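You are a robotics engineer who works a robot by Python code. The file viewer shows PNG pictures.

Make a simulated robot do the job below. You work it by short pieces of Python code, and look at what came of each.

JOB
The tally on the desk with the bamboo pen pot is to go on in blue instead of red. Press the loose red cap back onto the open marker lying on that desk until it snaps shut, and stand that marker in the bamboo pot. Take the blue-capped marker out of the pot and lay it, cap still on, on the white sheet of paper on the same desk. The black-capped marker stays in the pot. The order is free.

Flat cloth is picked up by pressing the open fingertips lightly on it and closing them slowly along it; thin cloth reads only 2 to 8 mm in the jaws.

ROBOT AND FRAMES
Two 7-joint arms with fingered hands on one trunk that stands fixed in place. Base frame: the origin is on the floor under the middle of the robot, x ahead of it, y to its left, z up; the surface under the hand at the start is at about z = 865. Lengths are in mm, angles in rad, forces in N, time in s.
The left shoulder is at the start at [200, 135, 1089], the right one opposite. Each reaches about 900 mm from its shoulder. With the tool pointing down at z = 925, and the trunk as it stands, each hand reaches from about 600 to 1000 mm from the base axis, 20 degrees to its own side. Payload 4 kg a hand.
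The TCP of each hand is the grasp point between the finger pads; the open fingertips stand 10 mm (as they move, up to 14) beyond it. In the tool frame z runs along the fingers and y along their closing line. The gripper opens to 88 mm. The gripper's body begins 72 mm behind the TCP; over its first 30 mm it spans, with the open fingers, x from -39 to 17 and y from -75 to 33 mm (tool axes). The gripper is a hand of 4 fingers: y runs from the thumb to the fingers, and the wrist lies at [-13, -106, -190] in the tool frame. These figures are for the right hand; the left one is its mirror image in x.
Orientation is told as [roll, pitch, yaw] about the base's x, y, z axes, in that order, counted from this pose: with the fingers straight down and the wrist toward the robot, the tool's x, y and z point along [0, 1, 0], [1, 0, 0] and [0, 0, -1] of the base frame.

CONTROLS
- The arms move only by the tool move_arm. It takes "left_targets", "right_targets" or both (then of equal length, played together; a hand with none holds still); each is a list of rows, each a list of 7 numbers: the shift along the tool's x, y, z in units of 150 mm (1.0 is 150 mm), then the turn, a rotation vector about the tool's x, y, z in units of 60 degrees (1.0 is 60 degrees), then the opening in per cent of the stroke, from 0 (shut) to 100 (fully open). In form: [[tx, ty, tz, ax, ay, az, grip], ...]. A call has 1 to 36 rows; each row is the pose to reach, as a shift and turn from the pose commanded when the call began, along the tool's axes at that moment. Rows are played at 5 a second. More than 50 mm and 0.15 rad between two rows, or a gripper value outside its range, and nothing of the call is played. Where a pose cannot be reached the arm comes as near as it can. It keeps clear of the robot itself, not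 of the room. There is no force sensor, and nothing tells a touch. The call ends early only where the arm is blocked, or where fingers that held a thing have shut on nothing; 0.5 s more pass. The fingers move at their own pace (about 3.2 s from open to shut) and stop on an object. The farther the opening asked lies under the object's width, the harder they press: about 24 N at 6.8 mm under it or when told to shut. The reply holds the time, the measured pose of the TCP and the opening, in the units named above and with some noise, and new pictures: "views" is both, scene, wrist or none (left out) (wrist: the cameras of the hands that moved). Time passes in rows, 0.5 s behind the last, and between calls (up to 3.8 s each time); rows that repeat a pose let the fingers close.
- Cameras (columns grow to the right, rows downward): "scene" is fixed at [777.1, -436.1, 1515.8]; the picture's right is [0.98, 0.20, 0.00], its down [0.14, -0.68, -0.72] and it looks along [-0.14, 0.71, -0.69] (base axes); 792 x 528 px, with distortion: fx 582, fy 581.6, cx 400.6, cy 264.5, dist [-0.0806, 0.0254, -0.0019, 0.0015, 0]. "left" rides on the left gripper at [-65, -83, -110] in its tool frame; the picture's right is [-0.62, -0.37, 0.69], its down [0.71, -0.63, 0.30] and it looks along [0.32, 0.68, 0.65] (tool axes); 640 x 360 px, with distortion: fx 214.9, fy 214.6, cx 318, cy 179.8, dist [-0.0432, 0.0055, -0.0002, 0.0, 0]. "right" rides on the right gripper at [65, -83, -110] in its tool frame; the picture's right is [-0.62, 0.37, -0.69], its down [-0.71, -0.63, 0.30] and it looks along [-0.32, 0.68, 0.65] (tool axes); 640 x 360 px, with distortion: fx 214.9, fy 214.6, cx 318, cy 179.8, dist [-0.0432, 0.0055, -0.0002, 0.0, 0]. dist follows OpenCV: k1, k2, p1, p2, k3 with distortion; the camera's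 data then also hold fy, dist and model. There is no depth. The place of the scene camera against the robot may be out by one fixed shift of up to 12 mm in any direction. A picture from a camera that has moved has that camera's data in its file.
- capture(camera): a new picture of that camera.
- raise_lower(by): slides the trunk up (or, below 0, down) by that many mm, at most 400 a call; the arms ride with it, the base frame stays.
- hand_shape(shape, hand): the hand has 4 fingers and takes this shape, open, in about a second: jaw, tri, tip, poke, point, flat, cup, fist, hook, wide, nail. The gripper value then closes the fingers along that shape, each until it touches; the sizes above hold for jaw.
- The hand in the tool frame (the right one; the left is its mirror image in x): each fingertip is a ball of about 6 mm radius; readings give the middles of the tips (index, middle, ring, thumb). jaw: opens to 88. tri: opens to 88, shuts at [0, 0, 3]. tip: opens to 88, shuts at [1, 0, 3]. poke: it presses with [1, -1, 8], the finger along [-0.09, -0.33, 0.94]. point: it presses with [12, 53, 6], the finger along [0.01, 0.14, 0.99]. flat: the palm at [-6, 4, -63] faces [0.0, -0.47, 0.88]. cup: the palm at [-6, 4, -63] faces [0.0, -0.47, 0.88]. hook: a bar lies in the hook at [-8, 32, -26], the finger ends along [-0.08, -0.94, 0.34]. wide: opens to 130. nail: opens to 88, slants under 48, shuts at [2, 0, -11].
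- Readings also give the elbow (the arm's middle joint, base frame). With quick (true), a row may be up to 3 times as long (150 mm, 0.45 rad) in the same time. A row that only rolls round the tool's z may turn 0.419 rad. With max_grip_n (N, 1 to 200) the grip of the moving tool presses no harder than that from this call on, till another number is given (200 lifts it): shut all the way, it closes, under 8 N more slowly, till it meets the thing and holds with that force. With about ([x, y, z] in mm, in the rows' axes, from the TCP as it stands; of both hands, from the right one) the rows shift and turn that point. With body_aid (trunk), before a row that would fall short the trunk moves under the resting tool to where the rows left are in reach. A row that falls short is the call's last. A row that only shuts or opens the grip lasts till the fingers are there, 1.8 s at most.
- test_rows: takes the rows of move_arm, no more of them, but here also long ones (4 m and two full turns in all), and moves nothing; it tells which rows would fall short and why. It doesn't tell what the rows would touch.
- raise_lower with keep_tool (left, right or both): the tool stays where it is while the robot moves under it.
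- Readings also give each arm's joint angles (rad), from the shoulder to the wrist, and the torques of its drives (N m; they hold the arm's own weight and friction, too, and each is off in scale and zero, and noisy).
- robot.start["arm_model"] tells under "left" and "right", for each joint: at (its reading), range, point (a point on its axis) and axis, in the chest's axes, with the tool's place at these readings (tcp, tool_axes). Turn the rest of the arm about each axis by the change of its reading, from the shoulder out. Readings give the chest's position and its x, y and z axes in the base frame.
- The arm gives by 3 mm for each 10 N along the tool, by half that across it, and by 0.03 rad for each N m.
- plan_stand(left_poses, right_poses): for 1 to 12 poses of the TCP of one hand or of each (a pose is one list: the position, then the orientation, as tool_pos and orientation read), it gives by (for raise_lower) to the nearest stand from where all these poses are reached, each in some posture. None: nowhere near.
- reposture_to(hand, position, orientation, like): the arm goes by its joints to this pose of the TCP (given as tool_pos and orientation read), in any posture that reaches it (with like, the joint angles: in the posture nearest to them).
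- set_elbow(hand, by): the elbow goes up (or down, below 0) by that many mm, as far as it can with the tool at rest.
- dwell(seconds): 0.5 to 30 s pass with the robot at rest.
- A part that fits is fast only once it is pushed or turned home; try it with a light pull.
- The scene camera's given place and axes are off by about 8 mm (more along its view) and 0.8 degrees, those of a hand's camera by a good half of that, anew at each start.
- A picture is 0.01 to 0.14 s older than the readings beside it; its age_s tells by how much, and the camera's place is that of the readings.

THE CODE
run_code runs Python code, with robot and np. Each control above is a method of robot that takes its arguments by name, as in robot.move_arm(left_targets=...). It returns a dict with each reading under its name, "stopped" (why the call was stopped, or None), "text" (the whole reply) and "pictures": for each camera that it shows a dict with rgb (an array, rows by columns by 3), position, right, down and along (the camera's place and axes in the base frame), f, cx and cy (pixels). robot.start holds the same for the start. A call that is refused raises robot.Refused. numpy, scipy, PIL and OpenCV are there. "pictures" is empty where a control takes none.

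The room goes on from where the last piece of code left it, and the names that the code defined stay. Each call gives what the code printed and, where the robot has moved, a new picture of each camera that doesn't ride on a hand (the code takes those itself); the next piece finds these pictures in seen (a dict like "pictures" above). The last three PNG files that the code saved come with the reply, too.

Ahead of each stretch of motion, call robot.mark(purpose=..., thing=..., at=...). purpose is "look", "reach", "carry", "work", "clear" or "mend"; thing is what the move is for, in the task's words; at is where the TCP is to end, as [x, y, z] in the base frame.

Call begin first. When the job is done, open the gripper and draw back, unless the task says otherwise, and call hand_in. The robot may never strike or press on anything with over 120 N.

Request:
begin()

```text
The code runs in /workdir/runs/start0.
time_s: 0.0
left_tool_pos: [595.0, 276.3, 1158.5]
left_orientation: [-0.001, 0.0, 0.001]
left_grip_width: 87.5
left_shape: jaw
left_fingertips: [[-5.0, 49.2, 2.4], [9.4, 50.1, 3.0], [22.6, 50.0, 0.5], [-0.3, -49.2, 1.2]]
left_joint angles: [0.412, -0.047, -0.077, 2.054, 0.51, 0.611, -0.833]
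left_joint torques: [-0.06, -5.98, 0.14, -5.79, 0.3, -0.29, -0.07]
left_elbow: [218.3, 142.6, 1452.1]
right_tool_pos: [602.3, -160.7, 1078.2]
right_orientation: [0.001, 0.002, 0.0]
right_grip_width: 87.6
right_shape: jaw
right_fingertips: [[5.7, 49.9, 1.3], [-8.4, 50.7, 3.2], [-23.3, 50.2, -0.5], [-0.2, -50.2, 0.7]]
right_joint angles: [0.024, -0.016, -0.103, 2.295, 0.332, 0.232, -0.426]
right_joint torques: [0.14, -7.17, -0.1, -5.88, 0.02, -0.41, 0.03]
right_elbow: [231.3, -137.7, 1448.6]
trunk travel left (down, up): [-544.0, 226.0]
chest position: [201.7, 0.6, 1088.9]
chest axes: [[1.0, -0.0002, -0.0012], [0.0002, 1.0, -0.0001], [0.0012, 0.0001, 1.0]]
at 0 s; pictures: scene
```

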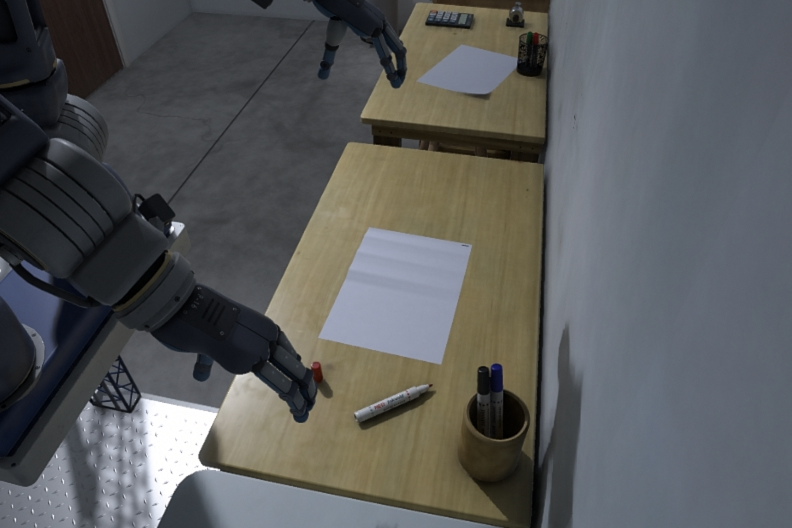

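```python
from PIL import Image
import cv2, json
print(robot.start.keys())
print(robot.start['text'])
print(json.dumps(robot.start['arm_model'],default=str))
P={}
for c in ['scene','left','right']:
    r=robot.capture(camera=c)
    p=r['pictures'][c]; P[c]=p
    print(c,{k:v for k,v in p.items() if k!='rgb'})
im=Image.fromarray(P['scene']['rgb'])
im.crop((280,320,560,500)).resize((1400,900),Image.BICUBIC).save('a.png')
Image.fromarray(P['left']['rgb']).resize((1280,720),Image.BICUBIC).save('b.png')
Image.fromarray(P['right']['rgb']).resize((1280,720),Image.BICUBIC).save('c.png')
```

```text
dict_keys(['stopped', 'text', 'time_s', 'left_tool_pos', 'left_orientation', 'left_grip_width', 'left_shape', 'left_fingertips', 'left_joint angles', 'left_joint torques', 'left_elbow', 'right_tool_pos', 'right_orientation', 'right_grip_width', 'right_shape', 'right_fingertips', 'right_joint angles', 'right_joint torques', 'right_elbow', 'trunk travel left (down, up)', 'chest position', 'chest axes', 'pictures', 'arm_model'])
time_s: 0.0
left_tool_pos: [595.0, 276.3, 1158.5]
left_orientation: [-0.001, 0.0, 0.001]
left_grip_width: 87.5
left_shape: jaw
left_fingertips: [[-5.0, 49.2, 2.4], [9.4, 50.1, 3.0], [22.6, 50.0, 0.5], [-0.3, -49.2, 1.2]]
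left_joint angles: [0.412, -0.047, -0.077, 2.054, 0.51, 0.611, -0.833]
left_joint torques: [-0.06, -5.98, 0.14, -5.79, 0.3, -0.29, -0.07]
left_elbow: [218.3, 142.6, 1452.1]
right_tool_pos: [602.3, -160.7, 1078.2]
right_orientation: [0.001, 0.002, 0.0]
right_grip_width: 87.6
right_shape: jaw
right_fingertips: [[5.7, 49.9, 1.3], [-8.4, 50.7, 3.2], [-23.3, 50.2, -0.5], [-0.2, -50.2, 0.7]]
right_joint angles: [0.024, -0.016, -0.103, 2.295, 0.332, 0.232, -0.426]
right_joint torques: [0.14, -7.17, -0.1, -5.88, 0.02, -0.41, 0.03]
right_elbow: [231.3, -137.7, 1448.6]
trunk travel left (down, up): [-544.0, 226.0]
chest position: [201.7, 0.6, 1088.9]
chest axes: [[1.0, -0.0002, -0.0012], [0.0002, 1.0, -0.0001], [0.0012, 0.0001, 1.0]]
{"left": {"at": [0.4126, -0.04782, -0.0761, 2.0546, 0.50964, 0.61052, -0.83322], "range": [[-2.16421, 2.16421], [-1.46608, 2.05949], [-2.56563, 2.56563], [0.03491, 2.56563], [-2.86234, 2.86234], [-2.00713, 2.00713], [-3.00197, 3.00197]], "point": [[-1.1, 134.9, -149.5], [-1.3, 134.9, 0.5], [-6.1, 132.8, 108.5], [15.2, 145.4, 362.3], [110.9, 196.2, 352.8], [285.1, 288.3, 261.2], [327.3, 288.3, 205.3]], "axis": [[-0.0012, -0.0001, 1.0], [-0.4009, 0.9161, -0.0004], [0.0449, 0.0192, -0.9988], [-0.4693, 0.883, -0.0041], [-0.8016, -0.4241, 0.4214], [-0.5904, 0.6727, -0.446], [-0.6027, 0.0001, 0.7979]], "slides": [false, false, false, false, false, false, false], "tcp": [391.2, 275.7, 71.5], "tool_axes": [[0.0002, 1.0, 0.0001], [1.0, -0.0002, 0.0011], [0.0011, 0.0001, -1.0]]}, "right": {"at": [0.02409, -0.01588, -0.1035, 2.29598, 0.33214, 0.23195, -0.42673], "range": [[-2.16421, 2.16421], [-1.46608, 2.05949], [-2.56563, 2.56563], [0.03491, 2.56563], [-2.86234, 2.86234], [-2.00713, 2.00713], [-3.00197, 3.00197]], "point": [[-1.1, -135.1, -149.5], [-1.3, -135.1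, 0.5], [-3.1, -135.0, 108.6], [29.3, -139.7, 361.5], [130.2, -152.5, 323.1], [294.0, -173.3, 181.7], [336.2, -173.3, 125.8]], "axis": [[0.0012, 0.0001, -1.0], [0.024, 0.9997, 0.0001], [-0.017, 0.0003, 0.9999], [0.1272, 0.9919, 0.0018], [0.7535, -0.0954, -0.6505], [0.3306, 0.9102, 0.2494], [0.6027, -0.0002, -0.798]], "slides": [false, false, false, false, false, false, false], "tcp": [400.1, -160.7, -8.0], "tool_axes": [[0.0004, 1.0, 0.0], [1.0, -0.0004, 0.0011], [0.0011, 0.0, -1.0]]}}
scene {'position': array([ 777.1, -436.1, 1515.8]), 'right': array([0.9805, 0.1967, 0.    ]), 'down': array([ 0.136 , -0.6779, -0.7224]), 'along': array([-0.1421,  0.7083, -0.6914]), 'f': 582.0, 'cx': 400.6, 'cy': 264.5, 'fy': 581.6, 'dist': array([-0.0806,  0.0254, -0.0019,  0.0015,  0.    ]), 'model': 'radial', 'age_s': 0.078}
left {'position': array([ 510.6,  208.8, 1268. ]), 'right': array([-0.3674, -0.6211, -0.6923]), 'down': array([-0.6308,  0.7133, -0.3052]), 'along': array([ 0.6835,  0.3245, -0.6539]), 'f': 214.9, 'cx': 318.0, 'cy': 179.8, 'fy': 214.6, 'dist': array([-0.0432,  0.0055, -0.0002,  0.    ,  0.    ]), 'model': 'radial', 'age_s': 0.066}
right {'position': array([ 520. ,  -94.3, 1187.6]), 'right': array([ 0.368 , -0.6204,  0.6926]), 'down': array([-0.631 , -0.7137, -0.304 ]), 'along': array([ 0.6828, -0.3252, -0.6542]), 'f': 214.9, 'cx': 318.0, 'cy': 179.8, 'fy': 214.6, 'dist': array([-0.0432,  0.0055, -0.0002,  0.    ,  0.    ]), 'model': 'radial', 'age_s': 0.091}
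at 0 s; pictures: a.png, b.png, c.png
```

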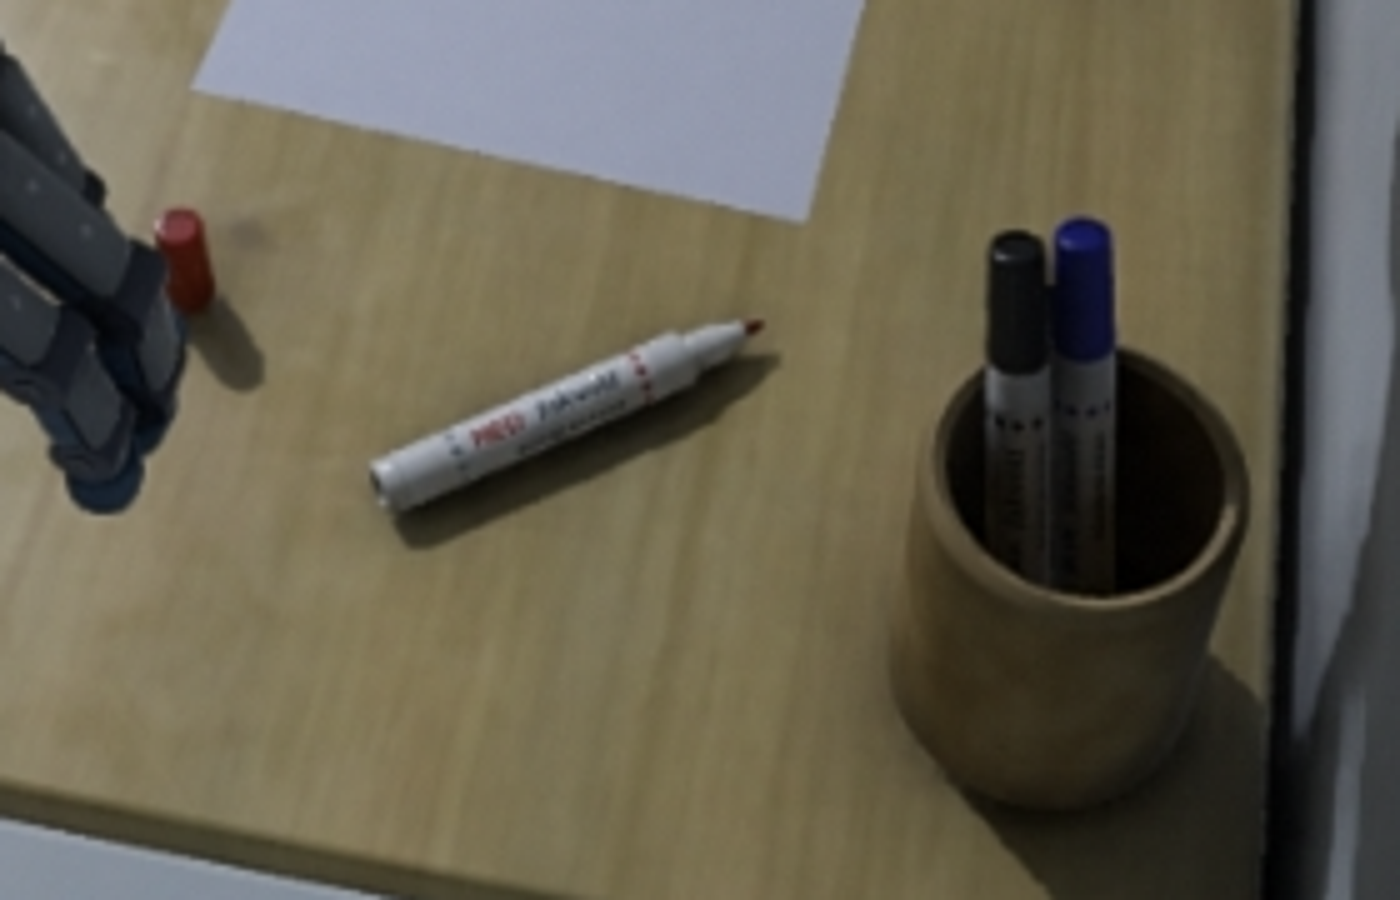

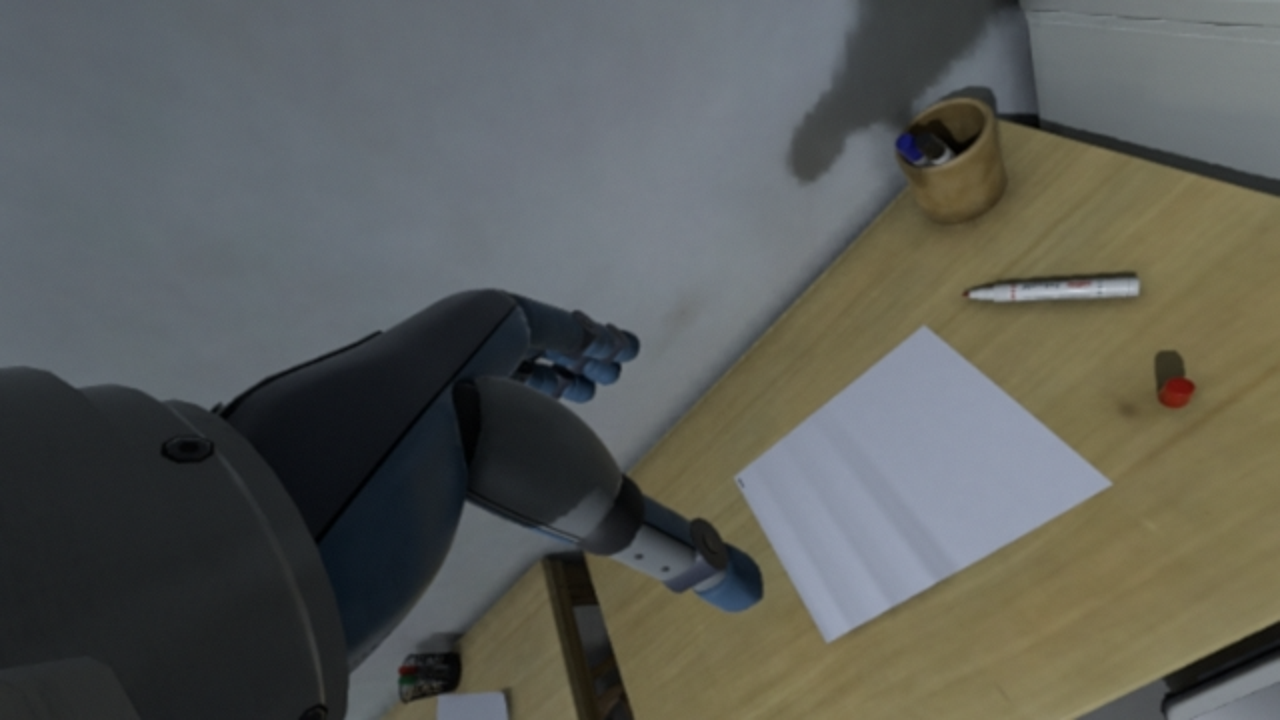

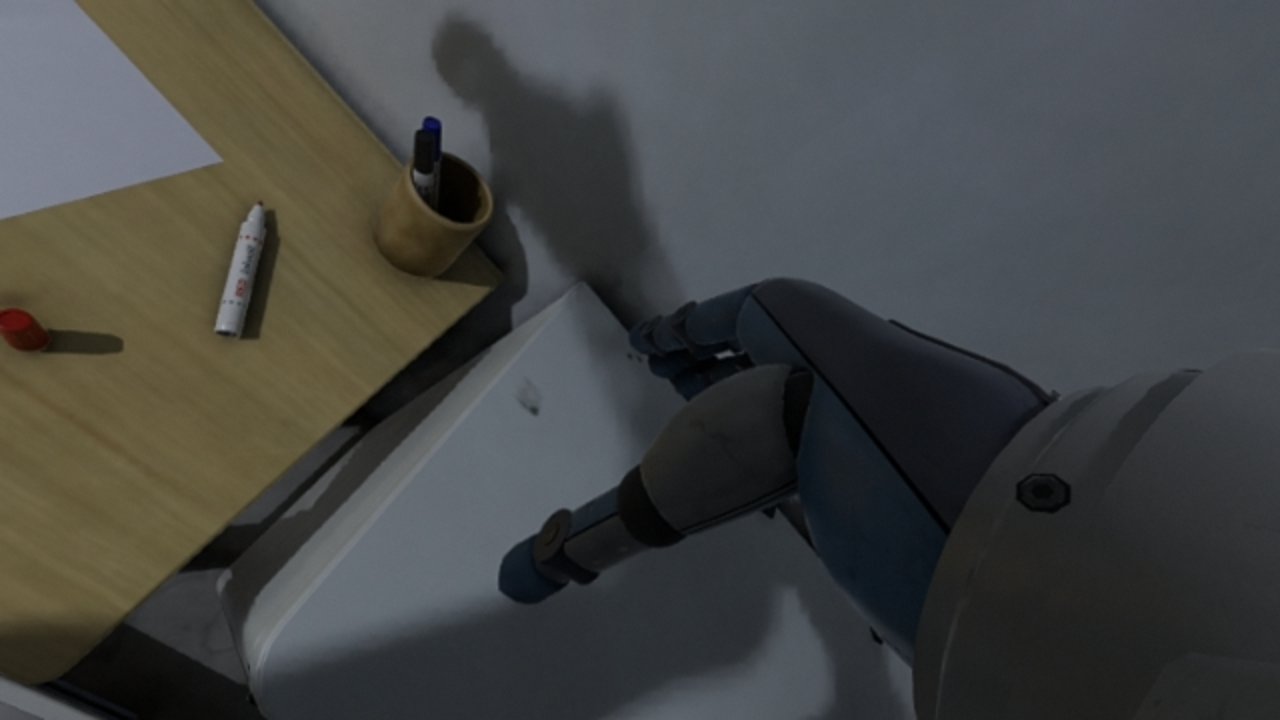

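```python
from scipy.spatial.transform import Rotation as Rot
from scipy.optimize import least_squares
from PIL import ImageDraw
np.set_printoptions(precision=3,suppress=True,linewidth=160)
def Kof(p): return np.array([[p['f'],0,p['cx']],[0,p['fy'],p['cy']],[0,0,1.]])
def Rof(p):
    M=np.array([p['right'],p['down'],p['along']]); u,s,vt=np.linalg.svd(M); return u@vt
def ray(p,uv):
    n=cv2.undistortPointsIter(np.array([[uv]],float),Kof(p),np.array(p['dist'],float),None,None,(3,100,1e-9))[0,0]
    d=Rof(p).T@np.array([n[0],n[1],1]); return np.array(p['position'],float),d/np.linalg.norm(d)
def proj(p,X):
    X=np.atleast_2d(np.array(X,float)); c=(X-p['position'])@Rof(p).T
    return cv2.projectPoints(c,np.zeros(3),np.zeros(3),Kof(p),np.array(p['dist'],float))[0][:,0]
def onz(p,uv,z):
    o,d=ray(p,uv); return o+d*(z-o[2])/d[2]
def tri(obs):
    A=np.zeros((3,3));b=np.zeros(3);rs=[ray(p,uv) for p,uv in obs]
    for o,d in rs:
        M=np.eye(3)-np.outer(d,d);A+=M;b+=M@o
    X=np.linalg.solve(A,b)
    return X,[round(float(np.linalg.norm(np.cross(X-o,d))),1) for o,d in rs]
def avg(c,n=6):
    ps=[robot.capture(camera=c)['pictures'][c] for i in range(n)]
    p=dict(ps[-1]); p['rgb']=np.mean([q['rgb'].astype(float) for q in ps],0)
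    for k in ['position','right','down','along']: p[k]=np.mean([q[k] for q in ps],0)
    return p
def zoom(p,box,s,name=None,gamma=1.0,pts=None,lines=None,step=10):
    a=(255*(np.clip(p['rgb'],0,255)/255.)**gamma).astype(np.uint8)
    x0,y0,x1,y1=box
    im=Image.fromarray(a).crop(box).resize(((x1-x0)*s,(y1-y0)*s),Image.BICUBIC)
    d=ImageDraw.Draw(im)
    for x in range(-(-x0//step)*step,x1,step):
        X=(x-x0+.5)*s; d.line([(X,0),(X,8)],fill='yellow'); d.text((X+2,8),str(x),fill='yellow')
        for y in range(-(-y0//step)*step,y1,step):
            Y=(y-y0+.5)*s; d.point([(X,Y),(X+1,Y),(X,Y+1),(X-1,Y),(X,Y-1)],fill='cyan')
    for y in range(-(-y0//step)*step,y1,step):
        Y=(y-y0+.5)*s; d.line([(0,Y),(8,Y)],fill='yellow'); d.text((10,Y-4),str(y),fill='yellow')
    if pts is not None:
        for u,v in proj(p,pts):
            X=(u-x0+.5)*s;Y=(v-y0+.5)*s; d.ellipse([X-1.5,Y-1.5,X+1.5,Y+1.5],fill='lime')
    if lines is not None:
        for L in lines:
            q=proj(p,L); d.line([((u-x0+.5)*s,(v-y0+.5)*s) for u,v in q],fill='lime')
    if name: im.save(name)
    return im
def hcat(ims,name):
    W=sum(i.width for i in ims);H=max(i.height for i in ims);o=Image.new('RGB',(W,H));x=0
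    for i in ims:o.paste(i,(x,0));x+=i.width
    o.save(name)
P0={c:avg(c) for c in ['scene','left','right']}
zoom(P0['scene'],(290,320,550,500),6,'a.png',0.8)
zoom(P0['left'],(430,30,620,250),6,'b.png',0.8)
zoom(P0['right'],(0,40,270,200),6,'c.png',0.7)
```

```text
at 0 s; pictures: a.png, b.png, c.png
```

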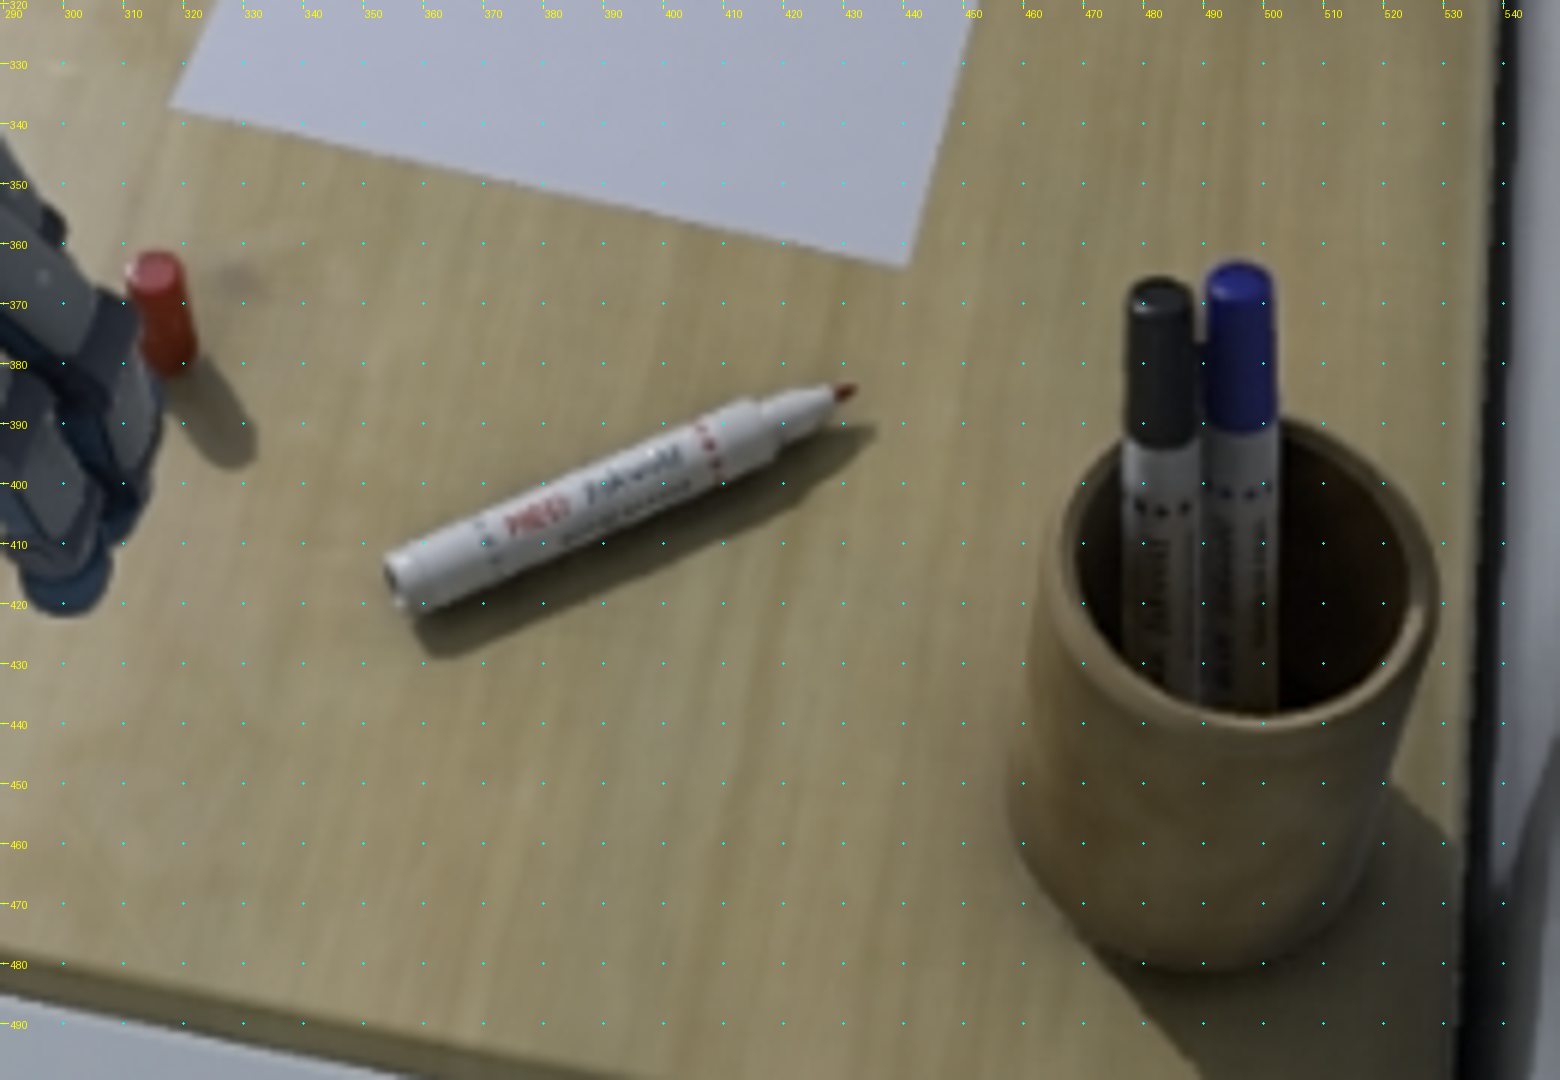

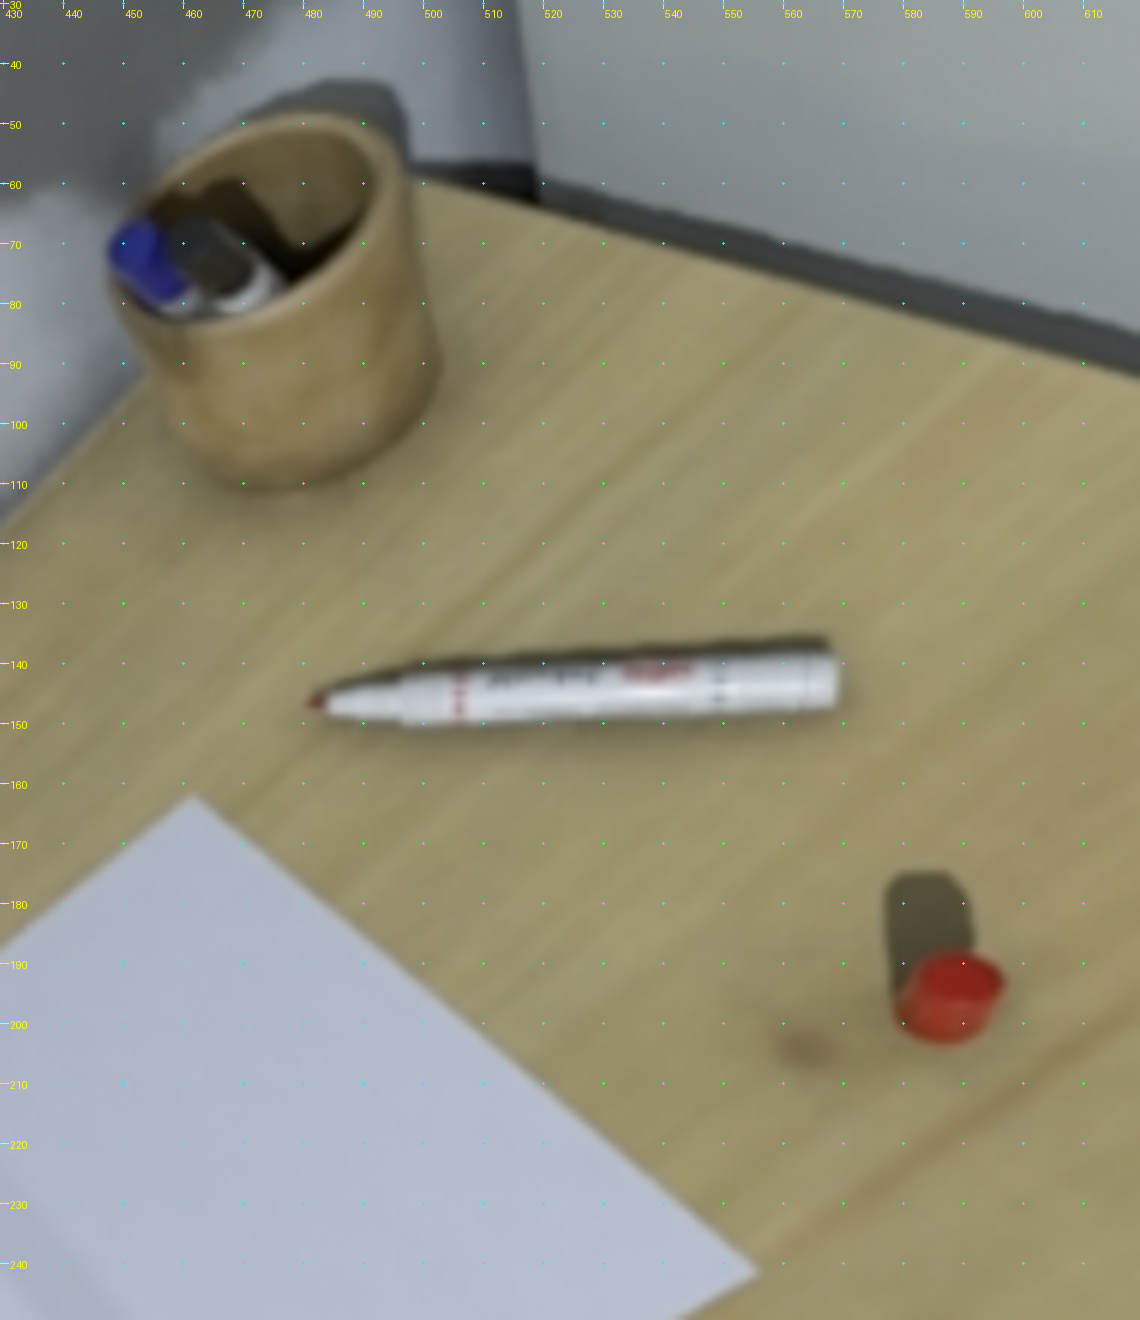

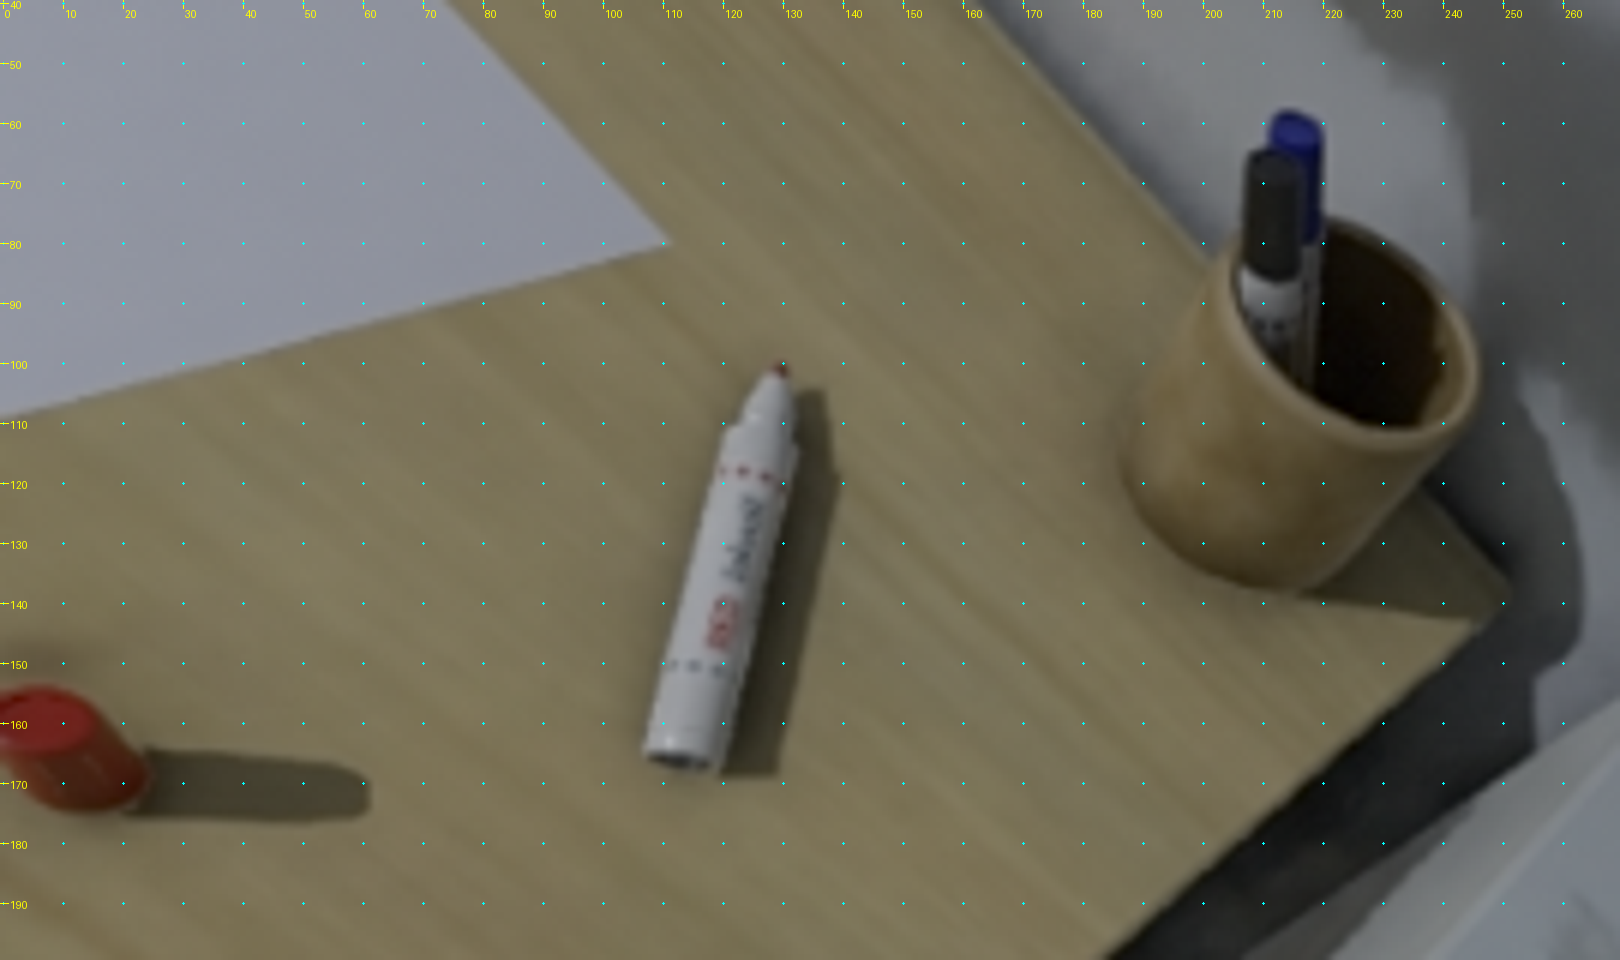

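```python
S,L,R=P0['scene'],P0['left'],P0['right']
def px(X,Y,x0,y0,s): return (x0+X/s-.5,y0+Y/s-.5)
s_=lambda X,Y:px(X,Y,290,320,6); l_=lambda X,Y:px(X,Y,430,30,6); r_=lambda X,Y:px(X,Y,0,40,6)
F={'paperFR':(s_(908,268),l_(192,793),r_(673,242)),
'paperNR':(s_(168,106),l_(761,1272),None),
'tip':(s_(857,388),l_(305,705),r_(782,362)),
'butt':(s_(396,585),l_(838,680),r_(680,760)),
'captop':(s_(155,270),l_(960,977),r_(42,718)),
'bluetop':(s_(1238,281),l_(133,243),r_(1293,130)),
'blacktop':(s_(1160,296),l_(190,240),r_(1272,168)),
'spot':(s_(238,278),l_(803,1048),None)}
for k,v in F.items():
    obs=[(p,u) for p,u in zip((S,L,R),v) if u]
    print(k,*tri(obs), 'LR',tri(obs[1:]) if len(obs)==3 else None)
    if k.startswith('paper'): print('   ',[onz(p,u,865) for p,u in obs])
for uv in [(369,227),(472,244),(349,142),(199,459),(544,165),(532,510)]: print(uv,onz(S,uv,865))
zoom(S,(180,0,480,130),5,'a.png',0.7)
zoom(S,(100,250,340,440),6,'b.png',0.7)
zoom(L,(220,130,480,340),6,'c.png',0.7)
```

```text
paperFR [735.02  132.136 759.809] [7.7, 3.0, 5.5] LR (array([737.795, 134.828, 761.081]), [2.1, 2.1])
    [array([736.595,  46.899, 865.   ]), array([689.428, 150.249, 865.   ]), array([686.482,  79.202, 865.   ])]
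paperNR [525.023 145.106 755.336] [6.7, 6.7] LR None
    [array([556.073,  59.058, 865.   ]), array([526.787, 160.831, 865.   ])]
tip [728.469  88.06  765.346] [8.2, 2.9, 6.0] LR (array([730.917,  90.874, 767.625]), [2.1, 2.1])
butt [628.372   8.547 765.223] [9.8, 2.6, 7.7] LR (array([631.112,  12.255, 769.814]), [2.5, 2.5])
captop [552.919  67.837 793.788] [10.7, 3.8, 7.6] LR (array([557.342,  71.18 , 794.552]), [2.4, 2.4])
bluetop [812.001  33.879 904.452] [5.5, 1.9, 3.7] LR (array([812.176,  36.038, 907.236]), [0.7, 0.7])
blacktop [796.411  27.088 904.177] [5.9, 2.4, 3.7] LR (array([797.457,  29.355, 906.392]), [0.7, 0.7])
spot [560.413  92.556 754.741] [6.5, 6.5] LR None
(369, 227) [571.069 312.113 865.   ]
(472, 244) [751.166 303.033 865.   ]
(349, 142) [465.269 571.344 865.   ]
(199, 459) [ 470.102 -153.873  865.   ]
(544, 165) [865.847 566.131 865.   ]
(532, 510) [ 869.078 -136.461  865.   ]
at 0 s; pictures: a.png, b.png, c.png
```

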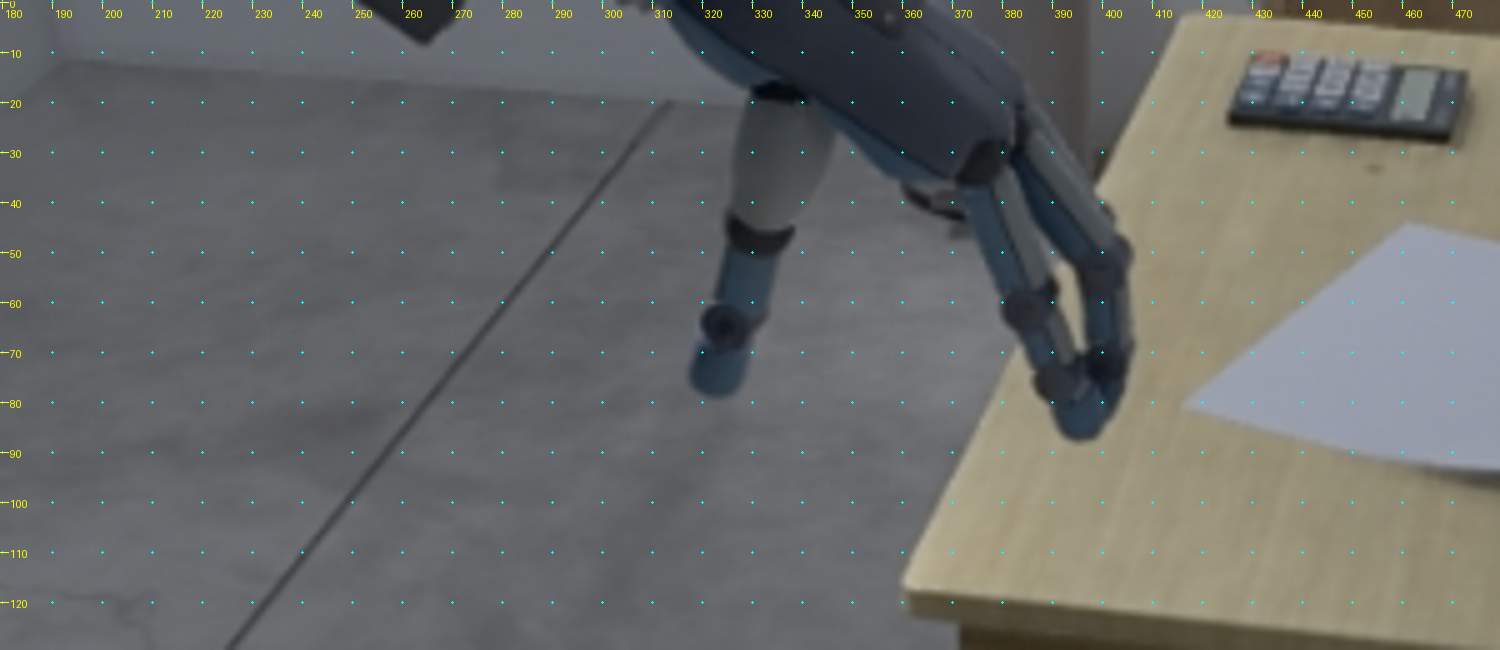

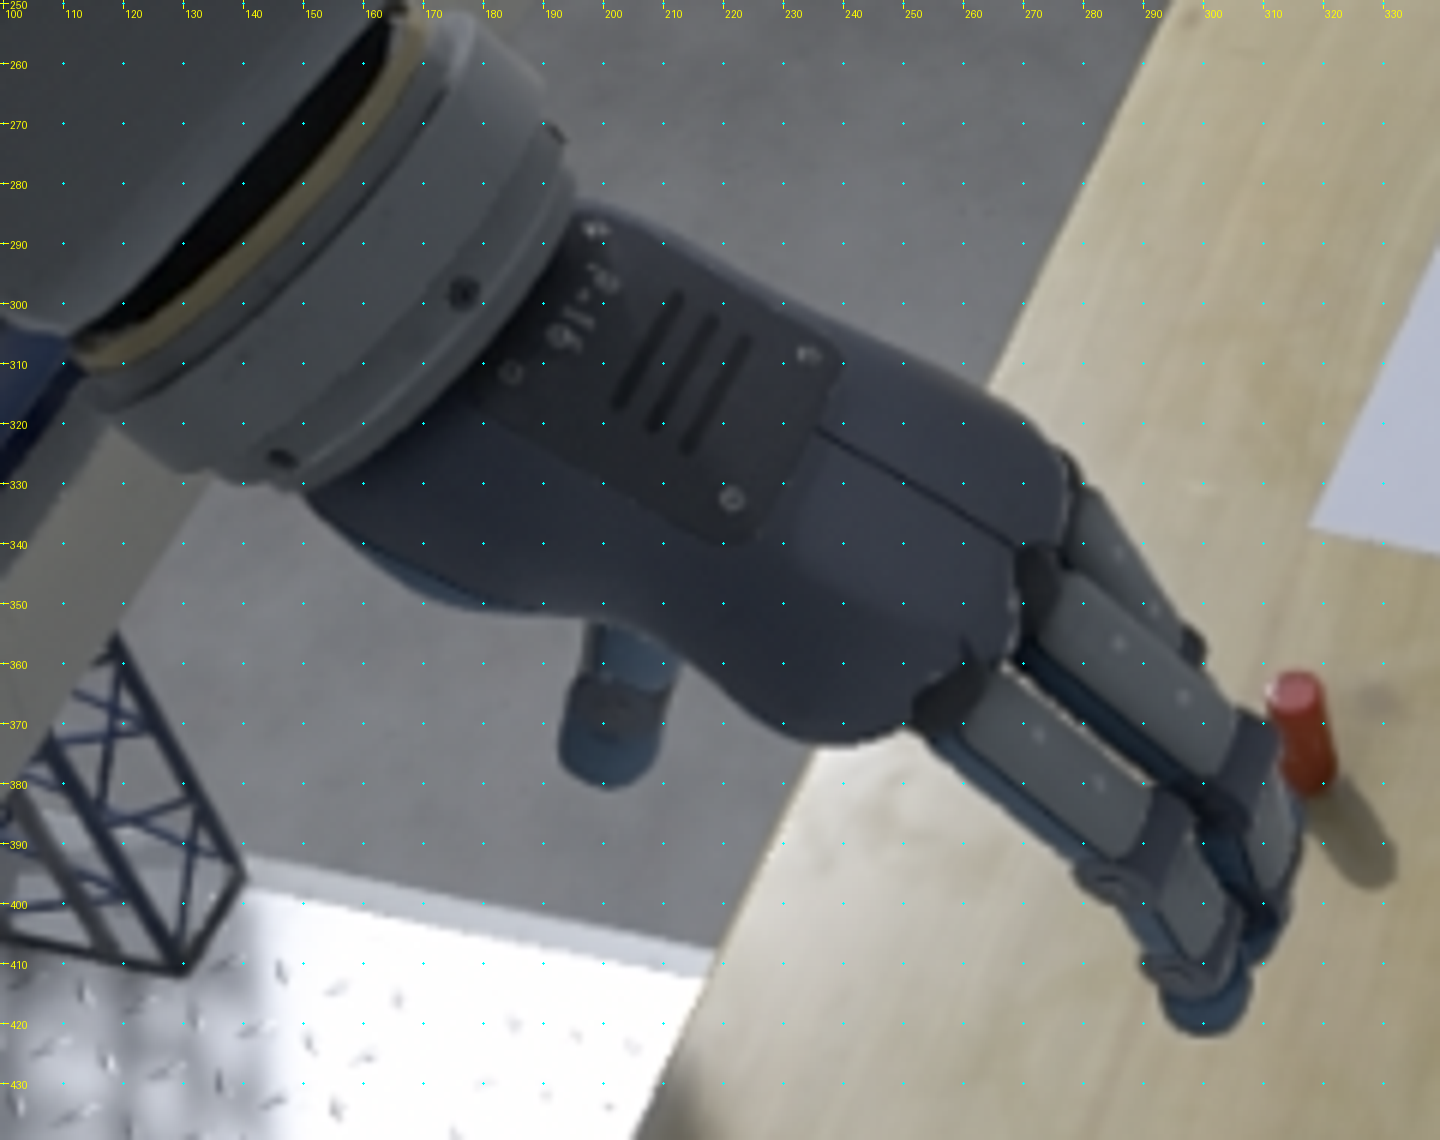

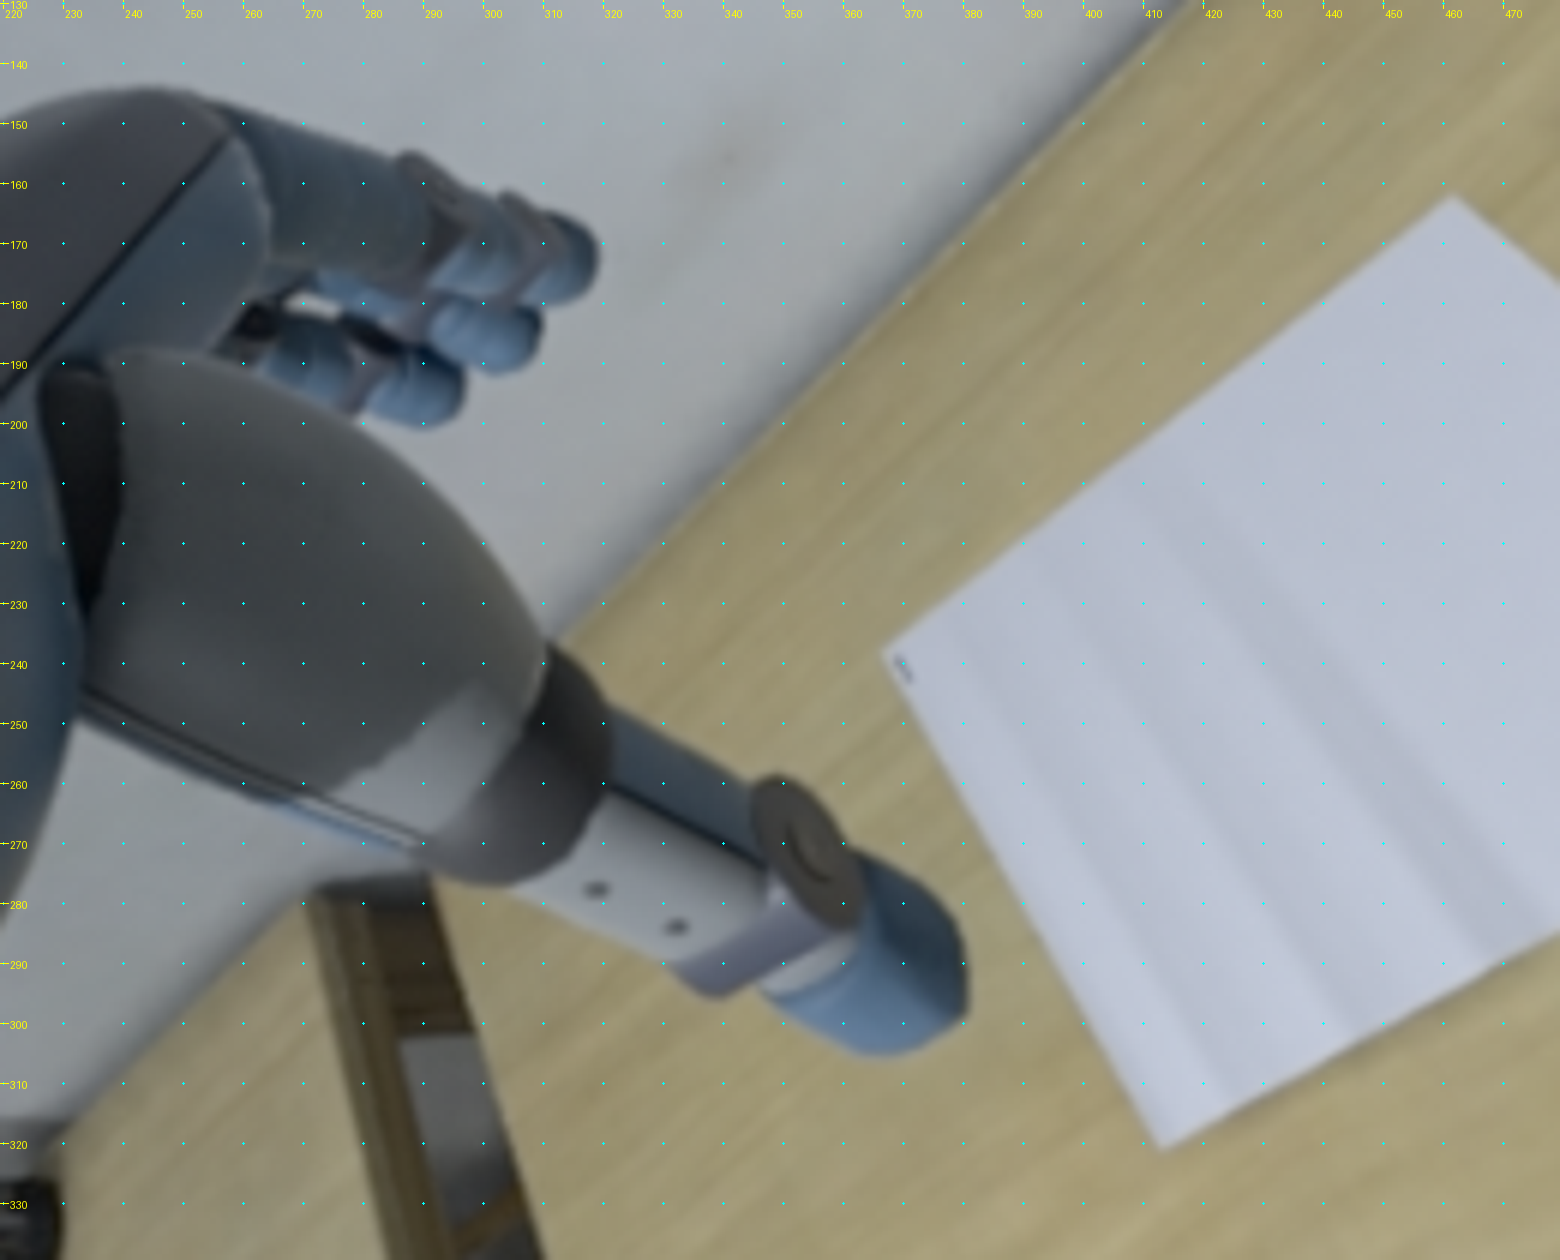

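```python
R0=np.array([[0,1,0],[1,0,0],[0,0,-1.]]).T
def Rtool(o): return Rot.from_euler('xyz',o).as_matrix()@R0
def ori(Rm): return Rot.from_matrix(Rm@R0.T).as_euler('xyz')
r=robot.capture(camera='scene'); print(r.keys()); print(r['text'])
st=robot.start
def tips(st,h): return np.array(st[h+'_tool_pos'])+np.array(st[h+'_fingertips'])@Rtool(st[h+'_orientation']).T
zoom(R,(230,130,440,320),6,'a.png',0.6,pts=tips(st,'right'))
zoom(S,(330,120,560,260),6,'b.png',0.8)
print(proj(S,tips(st,'right')),proj(S,tips(st,'left')),proj(L,tips(st,'left')))
zoom(R,(0,170,260,360),5,'c.png',0.6)
```

```text
dict_keys(['stopped', 'text', 'taken', 'pictures'])
taken
[[325.982 386.179]
 [322.547 400.586]
 [316.654 412.504]
 [220.064 372.15 ]] [[407.345  85.592]
 [410.003  81.234]
 [411.74   75.195]
 [336.945  76.893]] [[305.823 173.41 ]
 [296.215 184.754]
 [285.537 194.377]
 [357.491 286.448]]
at 0 s; pictures: a.png, b.png, c.png
```

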